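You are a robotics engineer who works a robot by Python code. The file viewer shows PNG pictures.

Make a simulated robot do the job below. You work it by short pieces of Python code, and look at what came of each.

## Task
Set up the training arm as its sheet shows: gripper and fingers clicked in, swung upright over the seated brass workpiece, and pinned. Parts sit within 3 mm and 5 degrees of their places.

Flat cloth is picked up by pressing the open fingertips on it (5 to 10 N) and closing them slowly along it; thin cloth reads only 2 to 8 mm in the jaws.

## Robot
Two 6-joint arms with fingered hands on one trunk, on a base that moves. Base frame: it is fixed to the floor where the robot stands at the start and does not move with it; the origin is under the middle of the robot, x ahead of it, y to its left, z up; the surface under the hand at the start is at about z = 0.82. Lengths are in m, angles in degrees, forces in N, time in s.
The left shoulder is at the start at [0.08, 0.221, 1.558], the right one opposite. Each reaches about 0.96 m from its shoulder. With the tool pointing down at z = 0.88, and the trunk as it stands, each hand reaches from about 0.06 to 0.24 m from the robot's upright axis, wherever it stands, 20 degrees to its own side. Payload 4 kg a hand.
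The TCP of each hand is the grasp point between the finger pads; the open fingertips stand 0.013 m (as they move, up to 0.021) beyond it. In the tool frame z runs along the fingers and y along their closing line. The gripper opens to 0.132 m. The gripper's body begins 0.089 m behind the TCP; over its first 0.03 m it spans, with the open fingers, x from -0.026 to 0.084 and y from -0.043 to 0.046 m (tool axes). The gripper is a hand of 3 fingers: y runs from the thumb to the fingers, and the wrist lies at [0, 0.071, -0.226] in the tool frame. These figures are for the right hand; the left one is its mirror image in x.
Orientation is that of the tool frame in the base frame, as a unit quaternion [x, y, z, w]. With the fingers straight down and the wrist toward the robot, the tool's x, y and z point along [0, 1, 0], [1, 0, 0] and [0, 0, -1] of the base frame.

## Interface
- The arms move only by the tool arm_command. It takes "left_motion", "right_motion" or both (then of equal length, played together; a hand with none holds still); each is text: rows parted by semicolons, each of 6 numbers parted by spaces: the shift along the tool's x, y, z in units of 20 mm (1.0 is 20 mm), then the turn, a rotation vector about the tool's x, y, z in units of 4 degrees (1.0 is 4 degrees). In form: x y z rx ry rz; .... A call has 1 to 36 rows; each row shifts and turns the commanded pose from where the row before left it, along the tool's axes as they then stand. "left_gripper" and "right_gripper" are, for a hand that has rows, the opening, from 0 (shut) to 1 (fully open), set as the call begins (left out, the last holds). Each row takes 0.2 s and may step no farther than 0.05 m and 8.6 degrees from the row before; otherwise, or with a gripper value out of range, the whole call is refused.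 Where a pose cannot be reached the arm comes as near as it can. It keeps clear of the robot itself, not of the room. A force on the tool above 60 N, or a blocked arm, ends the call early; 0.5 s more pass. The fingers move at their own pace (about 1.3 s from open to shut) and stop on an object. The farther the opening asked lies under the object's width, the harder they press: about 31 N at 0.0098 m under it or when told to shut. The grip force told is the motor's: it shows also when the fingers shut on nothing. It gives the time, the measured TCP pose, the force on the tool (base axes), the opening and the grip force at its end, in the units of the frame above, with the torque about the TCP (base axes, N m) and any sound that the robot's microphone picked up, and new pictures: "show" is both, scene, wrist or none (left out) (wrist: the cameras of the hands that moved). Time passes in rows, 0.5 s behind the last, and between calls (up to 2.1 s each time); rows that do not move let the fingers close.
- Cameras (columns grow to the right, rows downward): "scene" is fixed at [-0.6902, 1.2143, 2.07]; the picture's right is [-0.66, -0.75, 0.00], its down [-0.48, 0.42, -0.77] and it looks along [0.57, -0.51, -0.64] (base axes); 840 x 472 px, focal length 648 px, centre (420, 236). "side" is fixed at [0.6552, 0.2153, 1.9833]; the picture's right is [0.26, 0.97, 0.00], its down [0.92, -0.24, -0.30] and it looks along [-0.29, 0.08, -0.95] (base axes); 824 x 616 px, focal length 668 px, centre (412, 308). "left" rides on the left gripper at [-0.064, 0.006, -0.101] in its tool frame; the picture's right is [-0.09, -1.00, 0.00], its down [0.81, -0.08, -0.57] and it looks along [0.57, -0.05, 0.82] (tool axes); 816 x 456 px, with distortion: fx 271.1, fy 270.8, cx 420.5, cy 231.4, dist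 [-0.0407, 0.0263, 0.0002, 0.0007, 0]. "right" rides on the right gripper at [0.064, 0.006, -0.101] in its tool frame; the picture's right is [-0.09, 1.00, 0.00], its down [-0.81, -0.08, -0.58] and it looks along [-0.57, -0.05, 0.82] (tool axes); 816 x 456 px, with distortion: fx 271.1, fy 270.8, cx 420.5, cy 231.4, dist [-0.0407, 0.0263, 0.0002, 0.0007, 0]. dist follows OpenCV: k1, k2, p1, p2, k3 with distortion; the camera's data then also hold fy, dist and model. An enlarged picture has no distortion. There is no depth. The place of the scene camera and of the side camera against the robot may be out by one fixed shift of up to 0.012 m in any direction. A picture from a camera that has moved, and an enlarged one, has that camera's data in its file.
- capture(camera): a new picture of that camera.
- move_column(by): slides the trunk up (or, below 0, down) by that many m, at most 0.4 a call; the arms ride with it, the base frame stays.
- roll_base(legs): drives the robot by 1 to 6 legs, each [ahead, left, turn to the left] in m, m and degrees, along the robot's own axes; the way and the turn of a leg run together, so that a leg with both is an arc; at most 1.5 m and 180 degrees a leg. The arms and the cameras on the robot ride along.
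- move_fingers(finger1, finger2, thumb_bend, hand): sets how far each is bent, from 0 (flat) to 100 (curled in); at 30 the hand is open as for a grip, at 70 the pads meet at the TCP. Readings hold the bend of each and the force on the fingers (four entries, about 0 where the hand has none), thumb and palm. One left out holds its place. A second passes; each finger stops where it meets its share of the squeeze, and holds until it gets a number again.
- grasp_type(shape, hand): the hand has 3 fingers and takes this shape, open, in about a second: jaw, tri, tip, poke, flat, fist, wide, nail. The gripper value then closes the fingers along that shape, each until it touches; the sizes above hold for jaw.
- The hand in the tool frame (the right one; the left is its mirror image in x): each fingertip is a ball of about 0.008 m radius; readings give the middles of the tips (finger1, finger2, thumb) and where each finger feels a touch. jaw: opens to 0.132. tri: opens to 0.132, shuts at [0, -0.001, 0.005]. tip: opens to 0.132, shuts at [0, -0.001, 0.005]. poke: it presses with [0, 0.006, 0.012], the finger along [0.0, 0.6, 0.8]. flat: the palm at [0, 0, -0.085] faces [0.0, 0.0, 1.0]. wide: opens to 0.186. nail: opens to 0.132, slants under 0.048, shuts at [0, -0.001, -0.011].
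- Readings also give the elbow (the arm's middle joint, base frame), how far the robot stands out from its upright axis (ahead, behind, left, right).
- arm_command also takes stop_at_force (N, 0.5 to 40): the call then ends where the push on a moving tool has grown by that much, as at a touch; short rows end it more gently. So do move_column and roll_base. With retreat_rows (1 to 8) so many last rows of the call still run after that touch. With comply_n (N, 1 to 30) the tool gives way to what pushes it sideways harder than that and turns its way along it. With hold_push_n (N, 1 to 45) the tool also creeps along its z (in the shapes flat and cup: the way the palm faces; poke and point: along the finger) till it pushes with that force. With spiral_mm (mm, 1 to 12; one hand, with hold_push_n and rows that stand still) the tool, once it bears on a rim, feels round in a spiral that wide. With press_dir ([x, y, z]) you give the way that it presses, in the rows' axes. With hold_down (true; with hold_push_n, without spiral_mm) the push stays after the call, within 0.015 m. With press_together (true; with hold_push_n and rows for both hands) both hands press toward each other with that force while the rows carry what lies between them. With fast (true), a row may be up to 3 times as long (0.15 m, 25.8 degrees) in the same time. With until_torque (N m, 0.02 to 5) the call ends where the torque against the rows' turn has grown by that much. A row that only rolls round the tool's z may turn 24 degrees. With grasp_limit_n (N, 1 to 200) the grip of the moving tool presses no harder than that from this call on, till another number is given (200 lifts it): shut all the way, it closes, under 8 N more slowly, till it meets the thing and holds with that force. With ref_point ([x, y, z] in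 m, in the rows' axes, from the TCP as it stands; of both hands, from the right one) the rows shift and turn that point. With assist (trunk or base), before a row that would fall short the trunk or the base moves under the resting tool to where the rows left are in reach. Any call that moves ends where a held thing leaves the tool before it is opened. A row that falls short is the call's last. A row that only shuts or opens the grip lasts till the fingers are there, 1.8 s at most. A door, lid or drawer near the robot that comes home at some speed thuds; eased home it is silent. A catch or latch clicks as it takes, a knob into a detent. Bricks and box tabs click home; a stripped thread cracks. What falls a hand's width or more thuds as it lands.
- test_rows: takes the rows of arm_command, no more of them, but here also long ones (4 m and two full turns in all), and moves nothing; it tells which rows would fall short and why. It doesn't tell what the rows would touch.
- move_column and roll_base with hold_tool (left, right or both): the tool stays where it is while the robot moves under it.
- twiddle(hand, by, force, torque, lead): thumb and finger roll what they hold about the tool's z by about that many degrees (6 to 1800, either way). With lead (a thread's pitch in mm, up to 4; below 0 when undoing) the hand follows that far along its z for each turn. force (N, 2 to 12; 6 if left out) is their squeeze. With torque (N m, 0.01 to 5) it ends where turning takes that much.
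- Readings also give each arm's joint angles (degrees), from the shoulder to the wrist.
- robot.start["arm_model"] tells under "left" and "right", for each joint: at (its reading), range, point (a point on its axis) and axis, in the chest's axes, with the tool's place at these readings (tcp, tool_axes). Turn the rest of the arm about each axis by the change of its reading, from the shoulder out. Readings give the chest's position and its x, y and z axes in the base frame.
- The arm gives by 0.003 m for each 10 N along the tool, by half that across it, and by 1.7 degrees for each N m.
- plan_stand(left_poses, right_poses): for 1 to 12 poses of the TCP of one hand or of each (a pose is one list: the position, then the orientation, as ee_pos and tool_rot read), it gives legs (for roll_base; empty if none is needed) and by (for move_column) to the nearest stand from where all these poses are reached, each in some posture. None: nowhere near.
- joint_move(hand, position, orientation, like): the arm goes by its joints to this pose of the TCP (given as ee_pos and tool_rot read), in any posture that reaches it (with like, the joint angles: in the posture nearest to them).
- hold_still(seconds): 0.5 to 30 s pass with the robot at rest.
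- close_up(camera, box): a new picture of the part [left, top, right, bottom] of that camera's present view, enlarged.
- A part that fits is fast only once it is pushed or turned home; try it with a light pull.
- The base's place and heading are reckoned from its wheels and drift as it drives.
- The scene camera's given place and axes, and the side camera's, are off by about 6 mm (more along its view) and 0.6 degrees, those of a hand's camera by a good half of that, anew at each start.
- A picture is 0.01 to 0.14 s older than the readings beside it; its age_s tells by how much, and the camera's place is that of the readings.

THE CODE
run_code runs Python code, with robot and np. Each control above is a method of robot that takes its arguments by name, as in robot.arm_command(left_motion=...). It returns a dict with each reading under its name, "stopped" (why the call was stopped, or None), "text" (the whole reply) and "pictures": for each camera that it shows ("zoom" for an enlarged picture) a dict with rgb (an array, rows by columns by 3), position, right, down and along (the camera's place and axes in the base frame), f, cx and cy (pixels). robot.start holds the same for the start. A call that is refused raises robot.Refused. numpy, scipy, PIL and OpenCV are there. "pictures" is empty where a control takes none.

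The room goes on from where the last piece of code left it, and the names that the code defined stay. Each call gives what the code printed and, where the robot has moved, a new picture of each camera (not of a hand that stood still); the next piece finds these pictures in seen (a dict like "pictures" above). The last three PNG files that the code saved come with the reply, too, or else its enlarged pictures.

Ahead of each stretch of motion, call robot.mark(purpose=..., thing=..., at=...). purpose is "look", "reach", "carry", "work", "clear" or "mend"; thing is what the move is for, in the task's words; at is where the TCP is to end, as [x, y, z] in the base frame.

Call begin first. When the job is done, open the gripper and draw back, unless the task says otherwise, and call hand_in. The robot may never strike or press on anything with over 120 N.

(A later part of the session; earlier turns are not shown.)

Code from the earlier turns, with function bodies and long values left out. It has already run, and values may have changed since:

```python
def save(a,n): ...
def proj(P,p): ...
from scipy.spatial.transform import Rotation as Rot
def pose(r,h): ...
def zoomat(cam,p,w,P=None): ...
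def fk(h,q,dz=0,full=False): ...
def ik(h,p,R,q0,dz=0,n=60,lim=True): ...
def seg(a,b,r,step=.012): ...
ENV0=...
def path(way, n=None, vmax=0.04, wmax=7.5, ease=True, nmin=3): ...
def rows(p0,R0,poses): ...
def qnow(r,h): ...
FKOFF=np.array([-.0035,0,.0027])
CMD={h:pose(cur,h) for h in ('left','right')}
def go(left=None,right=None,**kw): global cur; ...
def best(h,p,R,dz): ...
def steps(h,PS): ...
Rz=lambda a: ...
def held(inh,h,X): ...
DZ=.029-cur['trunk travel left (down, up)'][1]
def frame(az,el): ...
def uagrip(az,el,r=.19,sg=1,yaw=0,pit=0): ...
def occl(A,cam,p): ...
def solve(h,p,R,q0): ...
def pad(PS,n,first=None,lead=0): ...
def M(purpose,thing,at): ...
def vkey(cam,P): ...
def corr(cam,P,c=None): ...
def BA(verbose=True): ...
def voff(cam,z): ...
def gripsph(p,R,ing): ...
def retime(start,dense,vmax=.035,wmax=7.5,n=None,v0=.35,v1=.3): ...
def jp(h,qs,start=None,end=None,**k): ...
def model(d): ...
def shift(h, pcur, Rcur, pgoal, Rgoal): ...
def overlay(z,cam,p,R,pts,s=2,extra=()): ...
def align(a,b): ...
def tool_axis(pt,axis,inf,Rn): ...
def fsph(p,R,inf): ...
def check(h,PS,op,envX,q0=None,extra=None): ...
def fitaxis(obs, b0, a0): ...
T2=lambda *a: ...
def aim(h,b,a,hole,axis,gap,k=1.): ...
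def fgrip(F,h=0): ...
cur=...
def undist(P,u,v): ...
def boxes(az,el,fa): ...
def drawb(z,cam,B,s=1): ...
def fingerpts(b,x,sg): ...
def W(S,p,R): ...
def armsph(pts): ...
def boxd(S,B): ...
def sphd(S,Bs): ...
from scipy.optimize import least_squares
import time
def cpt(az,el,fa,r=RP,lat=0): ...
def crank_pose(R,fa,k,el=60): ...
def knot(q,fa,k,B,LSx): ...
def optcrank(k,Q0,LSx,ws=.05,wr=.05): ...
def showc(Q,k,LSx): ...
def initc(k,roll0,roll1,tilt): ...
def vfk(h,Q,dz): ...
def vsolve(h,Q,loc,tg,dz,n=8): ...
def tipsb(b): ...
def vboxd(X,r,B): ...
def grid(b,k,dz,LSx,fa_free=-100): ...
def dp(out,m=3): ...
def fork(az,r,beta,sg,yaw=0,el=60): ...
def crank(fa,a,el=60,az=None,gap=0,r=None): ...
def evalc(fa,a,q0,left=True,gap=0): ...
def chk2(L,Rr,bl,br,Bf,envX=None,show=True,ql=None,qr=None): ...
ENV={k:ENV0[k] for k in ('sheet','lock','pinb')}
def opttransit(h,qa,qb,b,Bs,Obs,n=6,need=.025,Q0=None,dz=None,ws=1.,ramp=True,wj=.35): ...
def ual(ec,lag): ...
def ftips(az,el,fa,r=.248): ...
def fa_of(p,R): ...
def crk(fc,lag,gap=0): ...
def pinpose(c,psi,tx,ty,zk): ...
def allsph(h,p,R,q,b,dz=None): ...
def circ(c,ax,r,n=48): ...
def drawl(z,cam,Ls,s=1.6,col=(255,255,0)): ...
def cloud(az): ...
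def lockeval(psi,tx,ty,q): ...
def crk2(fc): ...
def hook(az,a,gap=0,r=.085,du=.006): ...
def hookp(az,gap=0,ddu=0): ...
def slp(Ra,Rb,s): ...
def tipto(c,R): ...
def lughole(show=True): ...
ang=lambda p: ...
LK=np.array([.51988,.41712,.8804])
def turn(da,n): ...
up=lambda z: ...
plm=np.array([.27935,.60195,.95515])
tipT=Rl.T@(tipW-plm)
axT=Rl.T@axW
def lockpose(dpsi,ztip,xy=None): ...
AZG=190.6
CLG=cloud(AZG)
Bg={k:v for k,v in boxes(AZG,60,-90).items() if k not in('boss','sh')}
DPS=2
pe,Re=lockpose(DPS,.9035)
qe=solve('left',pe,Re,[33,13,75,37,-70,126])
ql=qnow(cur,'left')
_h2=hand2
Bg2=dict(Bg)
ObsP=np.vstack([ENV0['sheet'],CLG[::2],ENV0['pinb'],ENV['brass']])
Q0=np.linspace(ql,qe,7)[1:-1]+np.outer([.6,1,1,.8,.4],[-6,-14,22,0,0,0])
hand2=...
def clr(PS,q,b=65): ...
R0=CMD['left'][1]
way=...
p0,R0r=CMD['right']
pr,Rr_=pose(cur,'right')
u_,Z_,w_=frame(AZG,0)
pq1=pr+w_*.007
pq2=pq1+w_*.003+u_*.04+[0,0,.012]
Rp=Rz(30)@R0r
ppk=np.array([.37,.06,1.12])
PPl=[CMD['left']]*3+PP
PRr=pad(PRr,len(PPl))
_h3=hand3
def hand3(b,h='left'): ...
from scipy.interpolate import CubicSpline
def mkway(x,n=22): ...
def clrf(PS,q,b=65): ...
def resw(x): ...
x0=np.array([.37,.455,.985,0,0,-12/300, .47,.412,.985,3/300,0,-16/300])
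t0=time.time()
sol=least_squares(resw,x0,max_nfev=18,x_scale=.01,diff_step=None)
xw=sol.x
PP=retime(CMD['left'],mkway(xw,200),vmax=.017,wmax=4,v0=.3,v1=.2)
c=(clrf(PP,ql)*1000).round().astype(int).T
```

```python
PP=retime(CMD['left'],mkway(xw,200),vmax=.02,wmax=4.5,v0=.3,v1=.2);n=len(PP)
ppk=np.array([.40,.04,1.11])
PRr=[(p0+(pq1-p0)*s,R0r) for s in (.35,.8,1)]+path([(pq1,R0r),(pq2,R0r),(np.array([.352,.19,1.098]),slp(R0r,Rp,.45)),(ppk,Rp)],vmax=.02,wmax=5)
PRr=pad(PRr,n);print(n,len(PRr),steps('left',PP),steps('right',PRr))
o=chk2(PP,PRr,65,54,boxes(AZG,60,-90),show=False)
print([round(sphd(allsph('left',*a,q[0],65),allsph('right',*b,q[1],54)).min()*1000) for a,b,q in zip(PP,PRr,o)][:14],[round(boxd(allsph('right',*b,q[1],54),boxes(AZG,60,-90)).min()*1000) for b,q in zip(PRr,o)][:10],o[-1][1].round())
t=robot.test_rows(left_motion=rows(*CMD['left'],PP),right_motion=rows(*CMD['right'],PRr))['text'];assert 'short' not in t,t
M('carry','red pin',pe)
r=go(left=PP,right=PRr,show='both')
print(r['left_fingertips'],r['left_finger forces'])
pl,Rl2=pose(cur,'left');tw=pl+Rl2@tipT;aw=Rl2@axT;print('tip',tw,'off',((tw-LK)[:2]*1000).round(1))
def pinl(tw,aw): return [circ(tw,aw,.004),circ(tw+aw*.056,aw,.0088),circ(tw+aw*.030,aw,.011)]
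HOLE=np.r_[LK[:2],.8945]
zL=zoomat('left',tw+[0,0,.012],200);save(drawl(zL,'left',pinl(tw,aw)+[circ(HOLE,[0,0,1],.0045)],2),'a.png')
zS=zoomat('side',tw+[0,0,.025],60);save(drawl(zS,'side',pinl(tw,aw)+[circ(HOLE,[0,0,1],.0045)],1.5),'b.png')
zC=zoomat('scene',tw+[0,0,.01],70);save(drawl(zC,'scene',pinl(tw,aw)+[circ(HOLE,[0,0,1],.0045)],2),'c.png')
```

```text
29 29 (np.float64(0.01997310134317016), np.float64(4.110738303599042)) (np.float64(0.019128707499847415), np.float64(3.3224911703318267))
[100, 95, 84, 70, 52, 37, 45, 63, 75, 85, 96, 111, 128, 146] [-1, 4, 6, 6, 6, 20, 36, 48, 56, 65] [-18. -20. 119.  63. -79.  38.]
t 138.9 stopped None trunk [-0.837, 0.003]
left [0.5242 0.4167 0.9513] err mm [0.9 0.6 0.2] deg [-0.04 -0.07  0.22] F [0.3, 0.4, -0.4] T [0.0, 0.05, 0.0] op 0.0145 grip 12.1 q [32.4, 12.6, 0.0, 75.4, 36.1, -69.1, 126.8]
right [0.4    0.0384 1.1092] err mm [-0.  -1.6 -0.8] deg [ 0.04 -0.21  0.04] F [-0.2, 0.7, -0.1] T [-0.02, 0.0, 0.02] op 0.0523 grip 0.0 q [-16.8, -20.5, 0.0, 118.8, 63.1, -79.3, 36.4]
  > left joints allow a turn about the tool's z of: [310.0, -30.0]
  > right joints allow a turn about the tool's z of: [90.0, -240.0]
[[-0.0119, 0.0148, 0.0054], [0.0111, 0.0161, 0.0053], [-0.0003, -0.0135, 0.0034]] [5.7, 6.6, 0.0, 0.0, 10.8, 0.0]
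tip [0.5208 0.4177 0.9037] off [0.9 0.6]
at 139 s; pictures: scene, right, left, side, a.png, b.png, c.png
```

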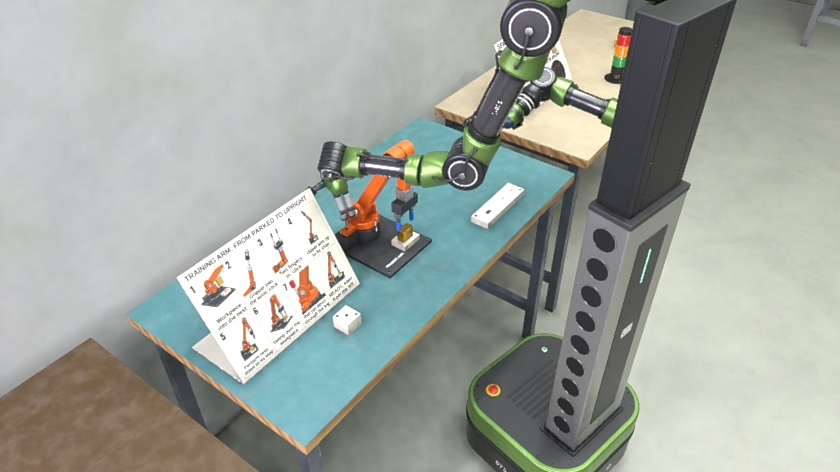

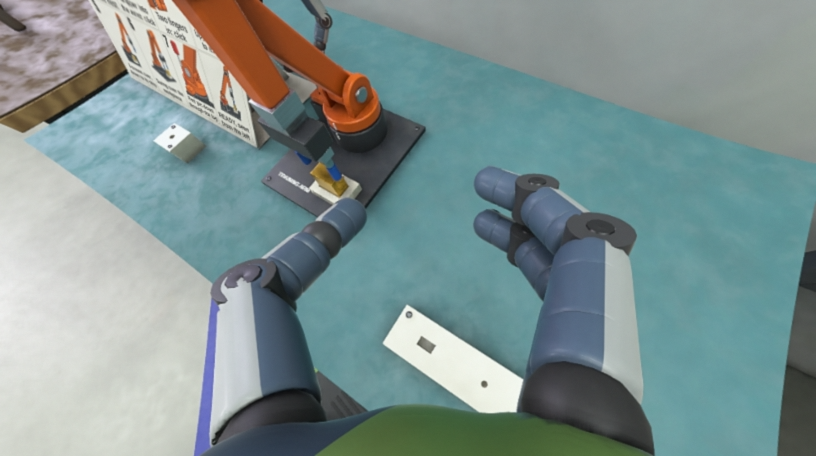

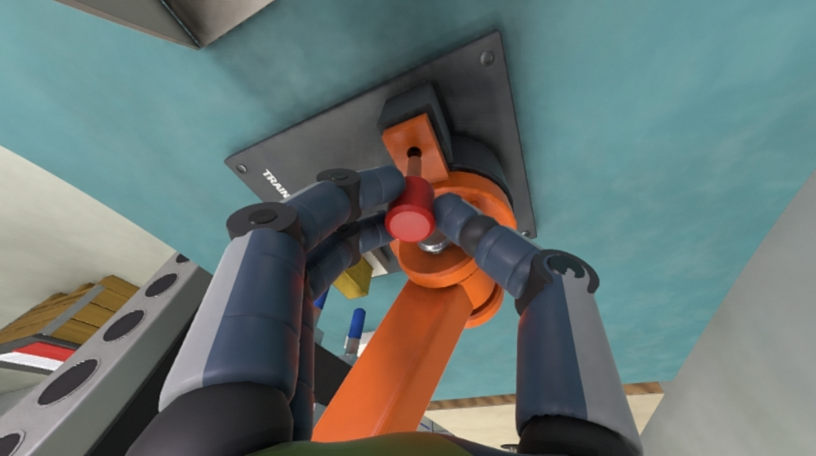

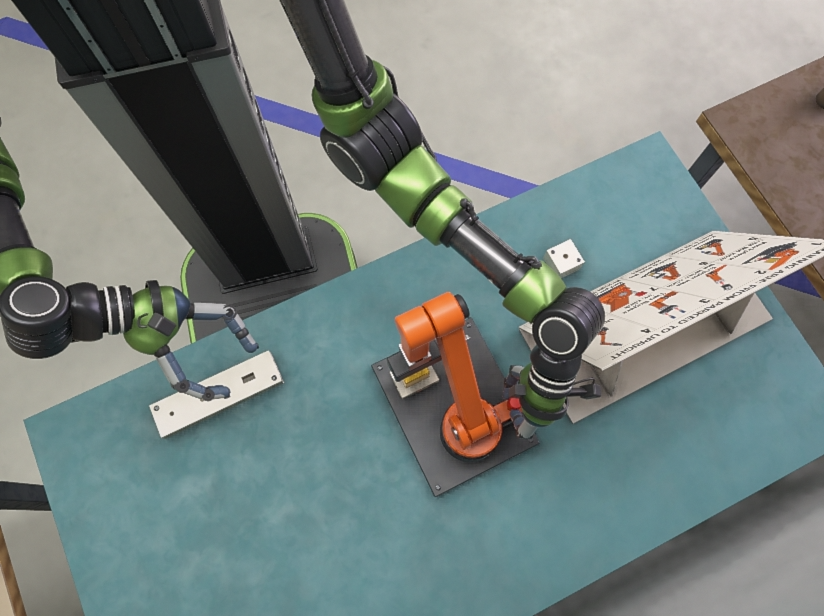

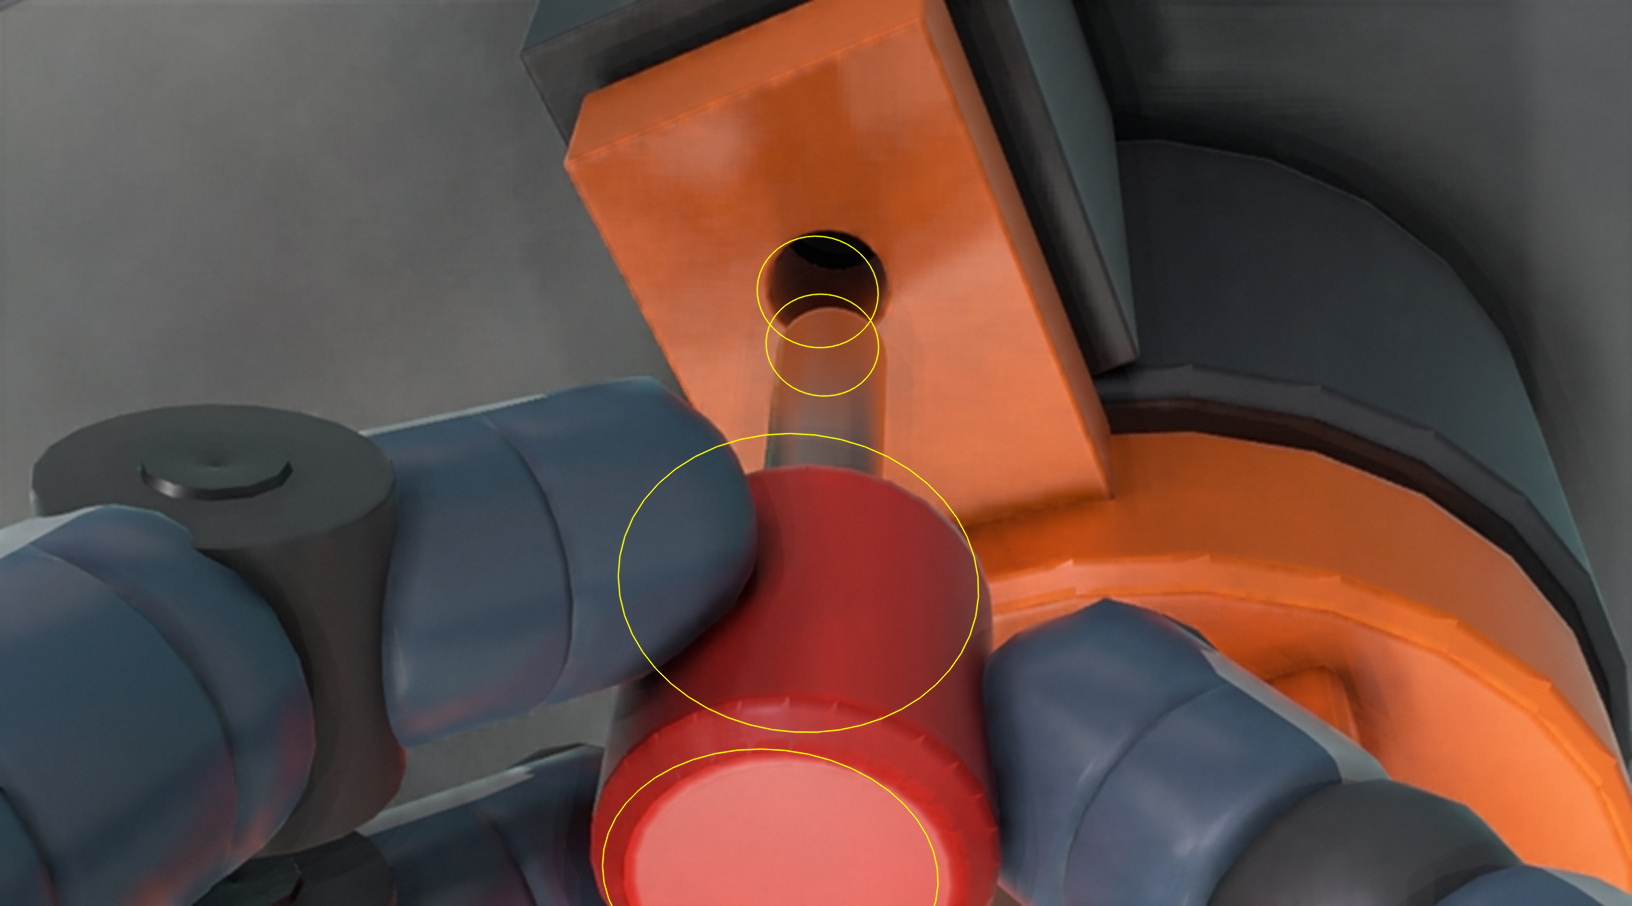

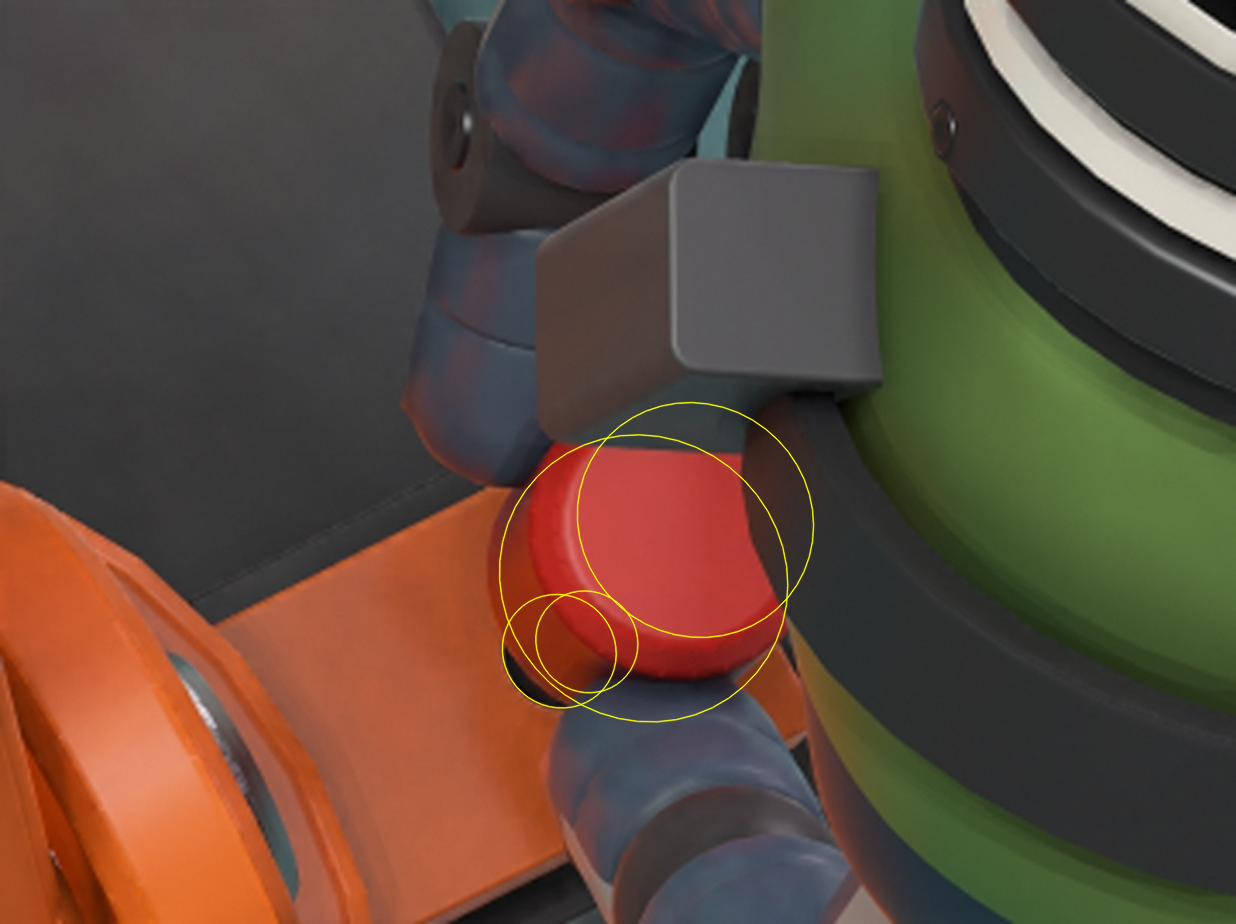

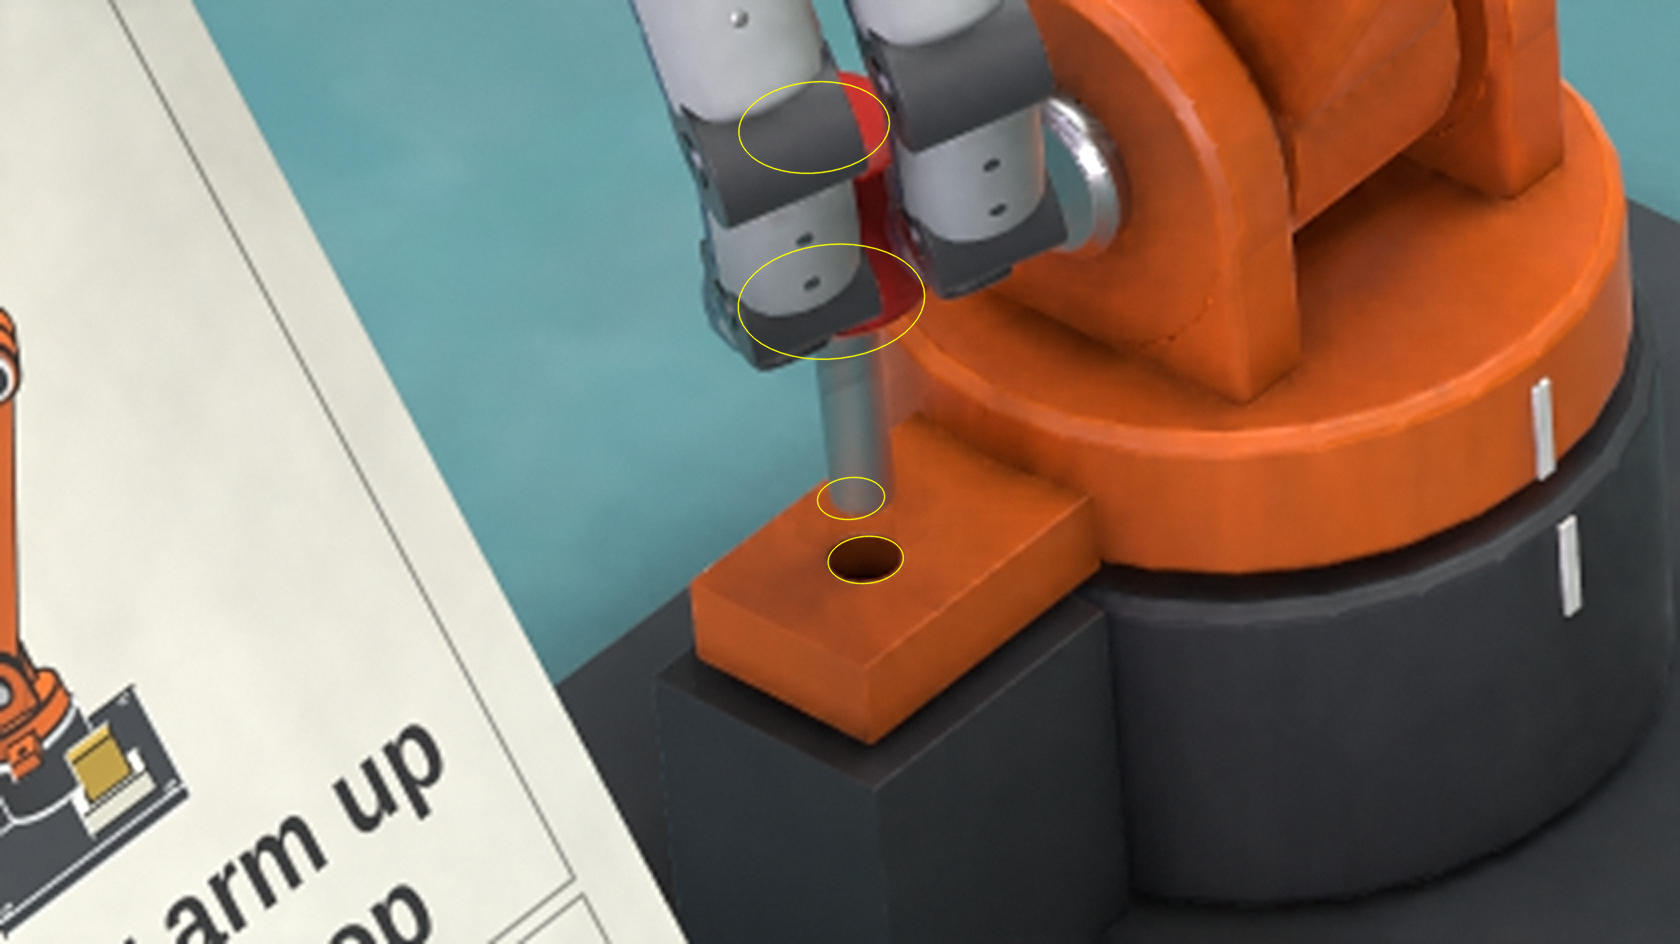

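```python
QLc,QC=corr('left',zL),corr('scene',zC)
def rs(d): return np.r_[((proj(QLc,HOLE+d)-proj(QLc,HOLE))*2-[4,69])/13.5,((proj(QC,HOLE+d)-proj(QC,HOLE))*2-[-7.5,-63.5])/8.4]
s=least_squares(rs,[0,0,.009],x_scale=.001);print((s.x*1000).round(2),s.fun.round(2),np.sqrt(np.diag(np.linalg.inv(s.jac.T@s.jac))*.15**2)*1000)
s2=least_squares(lambda d:np.r_[rs(d),(d[2]-.0095)*1000*.15],[0,0,.009],x_scale=.001);print((s2.x*1000).round(2),s2.fun.round(2))
print('axis lean',np.degrees(aw[:2]).round(2))
```

```text
[ 0.66 -0.42  9.32] [-0.01 -0.16  0.12 -0.12] [0.1281 0.152  0.2152]
[ 0.66 -0.42  9.33] [-0.01 -0.16  0.12 -0.12 -0.03]
axis lean [-0.07  0.04]
at 139 s; pictures: none, as the robot has not moved
```

```python
p0,R0=CMD['left'];dz_=np.cumsum([2,2.5,2.5,2,2,2.5,3.5,4,4,4,4,3,2.5,2,2,1.5,1.5,1.5])/1000;print(dz_[-1])
PI=[(p0+np.array([-.0008,.0004,0])*min(1,(i+1)/2)-[0,0,d],R0) for i,d in enumerate(dz_)]
t=robot.test_rows(left_motion=rows(*CMD['left'],PI))['text'];assert 'short' not in t,t
M('work','red pin',p0+[-.0008,.0004,-.04])
r=go(left=PI,stop_at_force=5,show='both')
print(r['left_fingertips'],r['left_finger forces'],r.get('left_touch'))
pl,Rl2=pose(cur,'left');tw=pl+Rl2@tipT;print('tip',tw)
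zL=zoomat('left',HOLE+[0,0,.01],200);save(up(zL),'a.png');zC=zoomat('scene',HOLE+[0,0,.01],70);save(up(zC),'c.png')
```

```text
0.047
t 142.8 stopped stopped in row 17 (left hand): the force on the tool changed by as much as was asked; the commanded pose now lies on the row's line, as far along as the tool got trunk [-0.837, 0.003]
left [0.5255 0.416  0.9117] err mm [ 3.  -0.5  7.6] deg [ 0.02 -0.16  0.22] F [-1.3, 0.3, 1.3] T [-0.01, 0.05, 0.02] op 0.0151 grip 11.9 q [32.4, 14.1, 0.0, 66.5, 37.9, -63.2, 122.0]
  > left joints allow a turn about the tool's z of: [80.0, -30.0]
  > stopped in row 17 (left hand): the force on the tool changed by as much as was asked; the commanded pose now lies on the row's line, as far along as the tool got
[[-0.0112, 0.0145, 0.0038], [0.0115, 0.0163, 0.0039], [-0.0002, -0.0122, 0.0021]] [6.9, 7.1, 0.1, 0.0, 10.9, 0.1] [[-0.0068, 0.0111, 0.0053], [0.0076, 0.0118, 0.0037], [-0.0003, -0.0073, 0.0033]]
tip [0.5222 0.4171 0.8641]
at 143 s; pictures: scene, left, side, a.png, c.png
```

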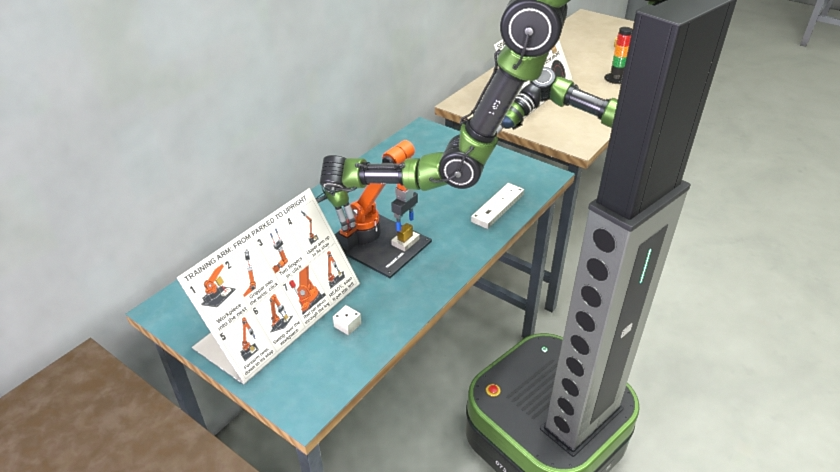

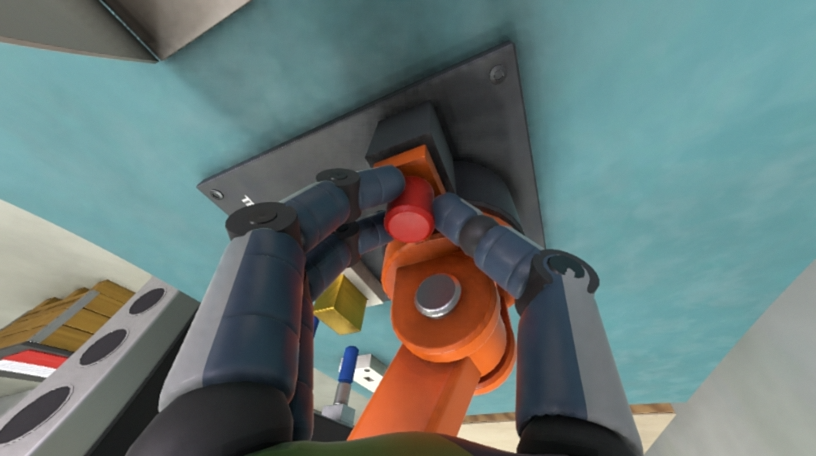

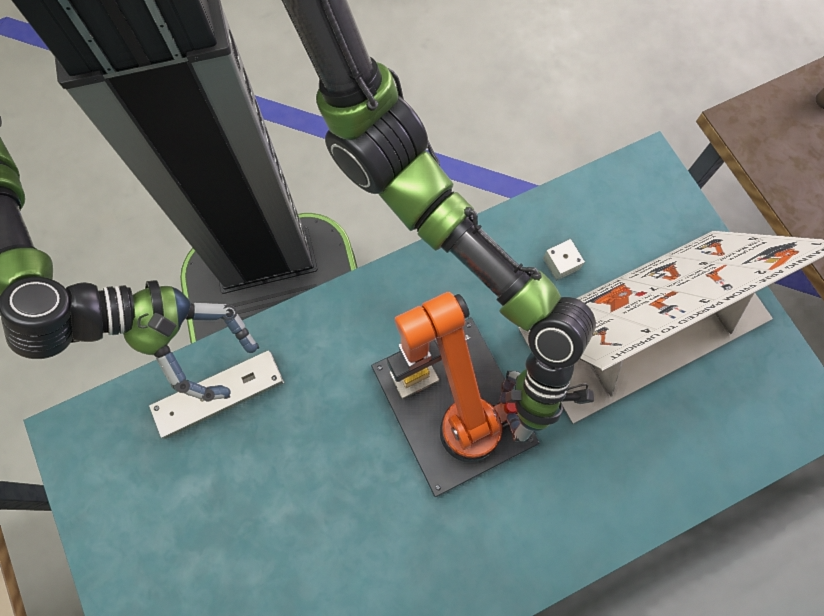

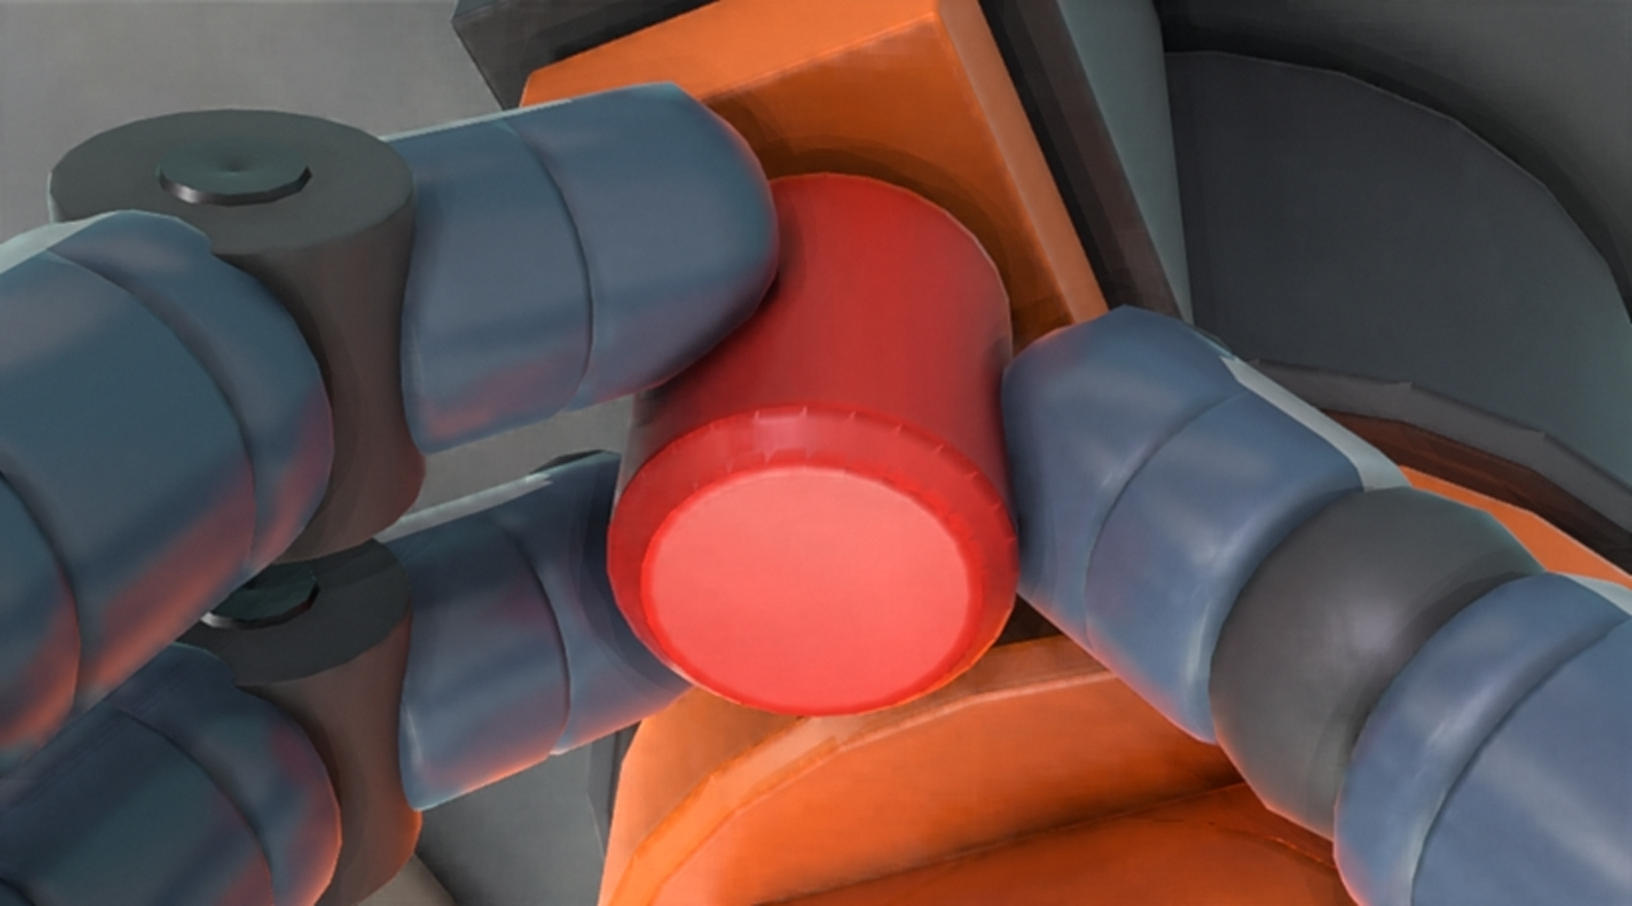

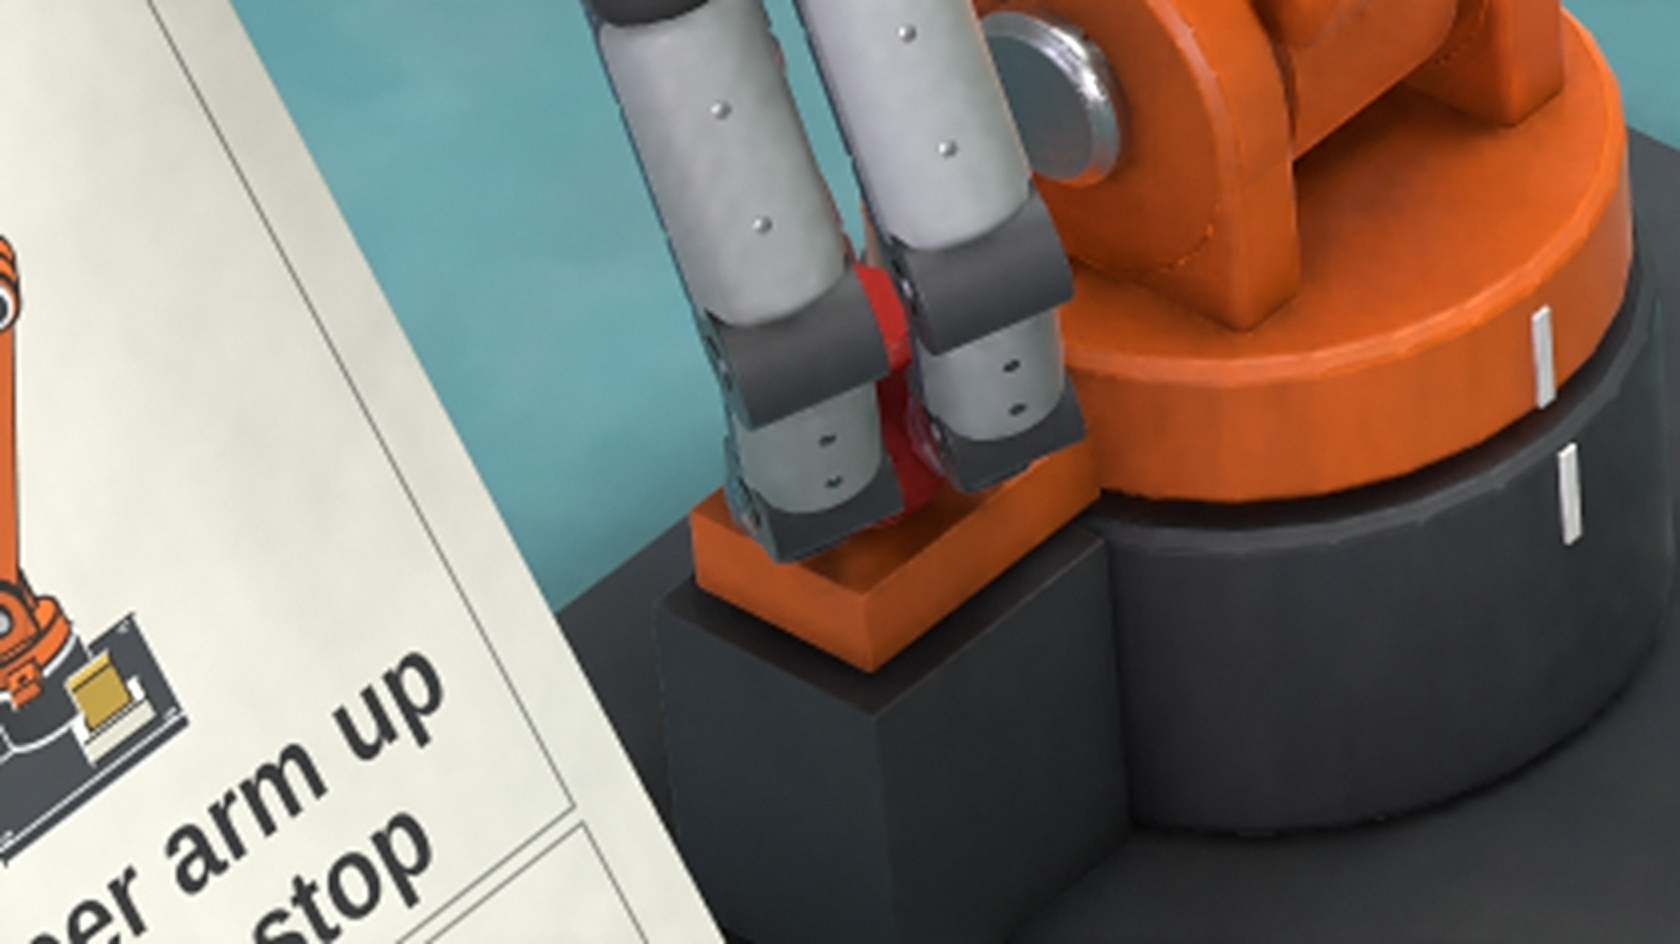

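```python
B=boxes(AZG,60,-90);z=zoomat('scene',np.array([.43,.29,.96]),130);save(drawb(z,'scene',{k:B[k] for k in('fa','wr','body','f1','f2','ua')},1.7),'a.png')
pl,Rl2=pose(cur,'left');CMD['left']=(pl+np.array([-.0005,0,-.0005]),CMD['left'][1]);p0,R0=CMD['left']
Rm=Rot.from_rotvec(np.radians(xw[9:12]*300)).as_matrix()@Re;Rf=Rz(-38)@Re
back=[x for x in mkway.__call__(xw,200)[::-1]] if False else [x for x in PP[::-1] if x[0][0]>.485]
way=[(p0,R0),(p0+[-.0005,0,.022],R0)]+back[1::2]+[(np.array([.43,.432,1.035]),Rz(-3)@Rm),(np.array([.33,.47,1.06]),Rz(-8)@Rm)]
PO=[(p0,R0)]*3+path(way,vmax=.02,wmax=4.5)
def clro(PS,q,b):
    o=[];H=hand3(b);n0=len(H);pin=seg(HOLE+[0,0,.008],HOLE+[0,0,.018],.011,.004)
    for p,R in PS:
        q=solve('left',p,R,q);A=np.vstack([W(H,p,R),armsph(fk('left',q,DZ,True)[2]-FKOFF)]);d=np.minimum(boxd(A,Bg).min(0),sphd(A,CLG))
        o.append([d[:n0].min(),sphd(A,pin).min(),d[n0:].min(),sphd(A,ENV0['sheet']).min()+.003])
    print(q.round());return (np.array(o)*1000).round().astype(int).T
c=clro(PO,qnow(cur,'left'),59);print(len(PO),'hand',c[0].tolist(),'\npin',c[1].tolist(),'\narm',c[2].tolist(),'\nsheet',c[3].tolist(),steps('left',PO));print(np.array([p for p,_ in PO]).round(3)[::2])
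print(robot.test_rows(left_motion=rows(*CMD['left'],PO))['text'])
```

```text
Traceback (most recent call last):
  File "code118", line 14, in <module>
    c=clro(PO,qnow(cur,'left'),59);print(len(PO),'hand',c[0].tolist(),'\npin',c[1].tolist(),'\narm',c[2].tolist(),'\nsheet',c[3].tolist(),steps('left',PO));print(np.array([p for p,_ in PO]).round(3)[::2])
  File "code118", line 11, in clro
    q=solve('left',p,R,q);A=np.vstack([W(H,p,R),armsph(fk('left',q,DZ,True)[2]-FKOFF)]);d=np.minimum(boxd(A,Bg).min(0),sphd(A,CLG))
  File "code35", line 3, in solve
    q,e=ik(h,p+FKOFF,R,q0,DZ);assert e<2e-3,(q,e);return q
                                     ^^^^^^
AssertionError: (array([  44.8589,    3.3627,  105.2816,   34.8859, -115.    ,   96.2755]), np.float64(0.009171813870054385))
at 143 s; pictures: a.png
```

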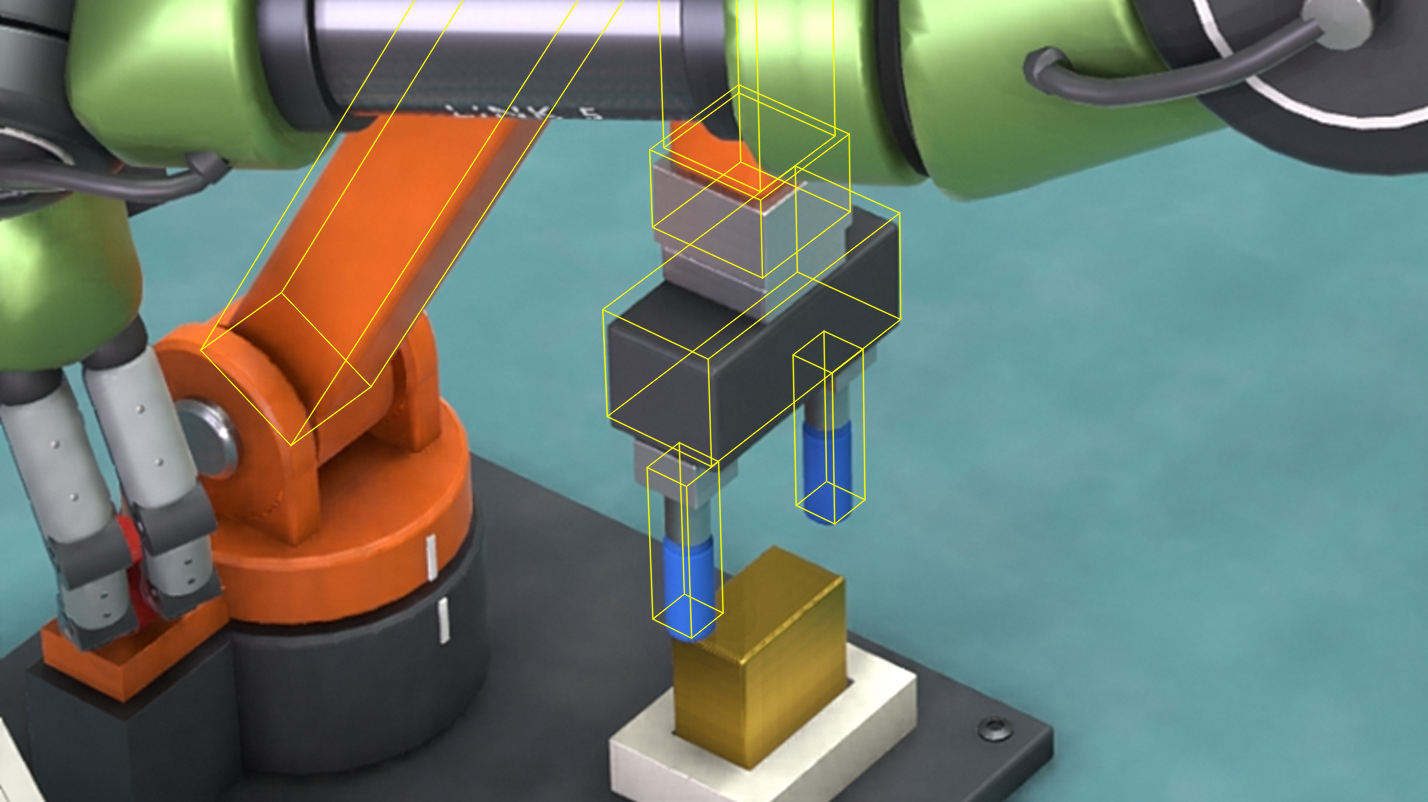

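```python
qf=np.array([54,-10,104,45,-88,95.]);pf,Rf=fk('left',qf,DZ);pf=pf-FKOFF;print(pf,Rf[:,2],back[-1][0])
way=[(p0,R0),(p0+[-.0005,0,.022],R0)]+back[1::2]+[(np.array([.44,.432,1.022]),slp(Rm,Rf,.25)),(pf,Rf)]
PO=[(p0,R0)]*3+path(way,vmax=.02,wmax=4.5)
c=clro(PO,qnow(cur,'left'),59);print(len(PO),'hand',c[0].tolist(),'\npin',c[1].tolist(),'\narm',c[2].tolist(),'\nsheet',c[3].tolist(),steps('left',PO));print(np.array([p for p,_ in PO]).round(3)[::2])
print(robot.test_rows(left_motion=rows(*CMD['left'],PO))['text'])
```

```text
[0.3505 0.4359 0.9746] [ 0.0963 -0.0201 -0.9952] [0.4992 0.4274 1.0128]
[ 54. -10. 104.  45. -88.  95.]
23 hand [6, 6, 6, 9, 14, 16, 17, 18, 21, 26, 31, 36, 37, 33, 32, 32, 35, 41, 43, 49, 58, 67, 72] 
pin [5, 5, 5, 5, 9, 22, 32, 37, 44, 51, 57, 64, 71, 78, 86, 95, 105, 113, 120, 126, 132, 137, 139] 
arm [12, 12, 12, 13, 15, 20, 24, 26, 30, 34, 37, 40, 43, 49, 56, 66, 77, 88, 99, 109, 119, 127, 131] 
sheet [32, 32, 32, 34, 28, 20, 21, 23, 25, 29, 34, 35, 34, 36, 29, 29, 39, 54, 70, 85, 97, 99, 99] (np.float64(0.018866669595756325), np.float64(4.244814874994673))
[[0.525 0.416 0.911]
 [0.525 0.416 0.911]
 [0.525 0.416 0.932]
 [0.522 0.418 0.962]
 [0.52  0.421 0.977]
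 [0.515 0.424 0.994]
 [0.504 0.427 1.01 ]
 [0.47  0.43  1.02 ]
 [0.432 0.432 1.022]
 [0.396 0.434 1.011]
 [0.365 0.436 0.989]
 [0.351 0.436 0.975]]
every row is in reach
left fingertips at the last pose, as now bent (base frame): [[0.343, 0.454, 0.969], [0.33, 0.434, 0.968], [0.36, 0.43, 0.972]]
at 143 s; pictures: scene, side
```

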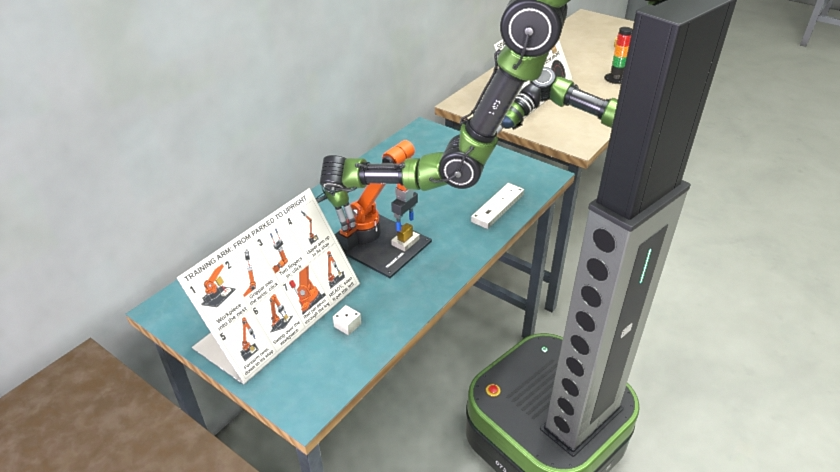

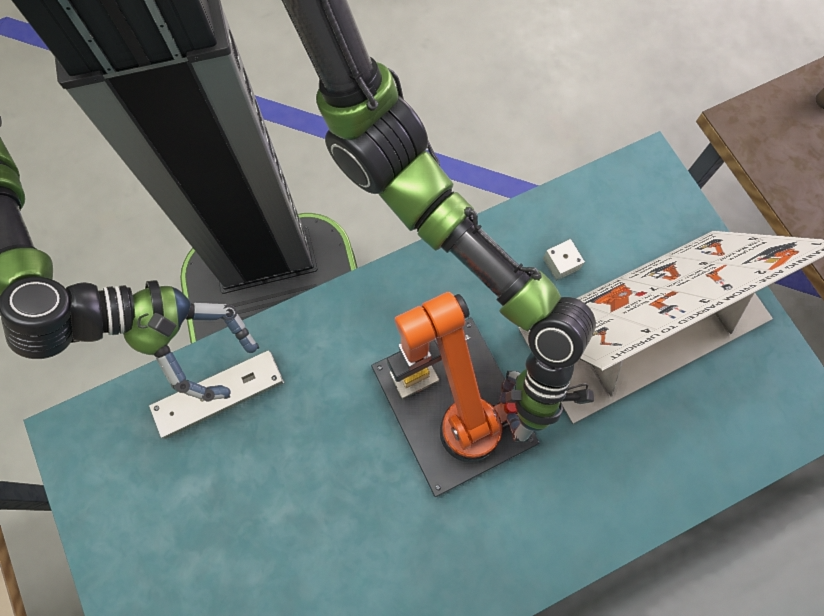

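```python
best_=None
for tl in (10,20,30):
    Rf=Rot.from_rotvec(np.radians(tl)*np.array([.5,-.87,0])).as_matrix()@Rz(-5)@Rm;pf=np.array([.295,.48,1.04]);q,e=ik('left',pf+FKOFF,Rf,[60,-10,105,45,-90,85],DZ);print(tl,q.round(),round(e,4),Rf[:,2].round(2))
    if best_ is None and e<1e-3 and q[4]>-102: best_=Rf
Rf=best_
way=[(p0,R0),(p0+[-.0005,0,.022],R0)]+back[1::2]+[(np.array([.44,.432,1.024]),slp(Rm,Rf,.15)),(pf,Rf)]
PO=[(p0,R0)]*3+path(way,vmax=.02,wmax=4.5)
c=clro(PO,qnow(cur,'left'),59);print(len(PO),'hand',c[0].tolist(),'\narm',c[2].tolist(),'\nsheet',c[3].tolist(),steps('left',PO))
t=robot.test_rows(left_motion=rows(*CMD['left'],PO))['text'];assert 'short' not in t,t
assert c[3].min()>=18 and c[0].min()>=5 and c[2].min()>=11
M('clear','red pin',pf)
r=go(left=PO,left_gripper=.27,show='both')
Lq=[circ(HOLE+[0,0,.0258],[0,0,1],.0088),circ(HOLE+[0,0,.0005],[0,0,1],.011)]
zS=zoomat('side',HOLE+[0,0,.01],60);save(drawl(zS,'side',Lq,1.3),'a.png')
zC=zoomat('scene',HOLE+[0,0,.01],70);save(drawl(zC,'scene',Lq,1.6),'b.png')
z=zoomat('side',np.array([.47,.33,1.0]),230);save(drawb(z,'side',B,1.4),'c.png')
```

```text
10 [  59.   -6.  113.   35. -114.   80.] 0.0 [-0.02  0.12 -0.99]
20 [  62.  -11.  117.   38. -107.   72.] 0.0 [ 0.13  0.21 -0.97]
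30 [  67.  -17.  120.   43. -100.   62.] 0.0 [ 0.27  0.29 -0.92]
[  67.  -17.  120.   43. -100.   62.]
25 hand [6, 6, 6, 9, 14, 16, 17, 19, 22, 27, 32, 38, 36, 31, 29, 27, 31, 28, 34, 40, 52, 69, 89, 105, 113] 
arm [12, 12, 12, 13, 15, 21, 24, 27, 30, 34, 38, 41, 45, 50, 57, 66, 77, 90, 105, 121, 139, 158, 178, 193, 200] 
sheet [32, 32, 32, 34, 28, 20, 22, 23, 26, 30, 35, 34, 34, 36, 34, 39, 53, 71, 91, 109, 119, 129, 141, 150, 154] (np.float64(0.019510366281629003), np.float64(4.38914367609293))
t 149.9 stopped None trunk [-0.837, 0.003]
left [0.2919 0.4806 1.0391] err mm [-3.1  0.6 -0.9] deg [ 0.27 -0.34  0.2 ] F [-0.6, -0.1, 0.5] T [0.05, 0.03, 0.02] op 0.0369 grip 0.0 q [66.9, -17.0, 0.0, 119.4, 42.8, -99.7, 61.1]
  > left joints allow a turn about the tool's z of: [30.0, -80.0]
at 150 s; pictures: scene, left, side, a.png, b.png, c.png
```

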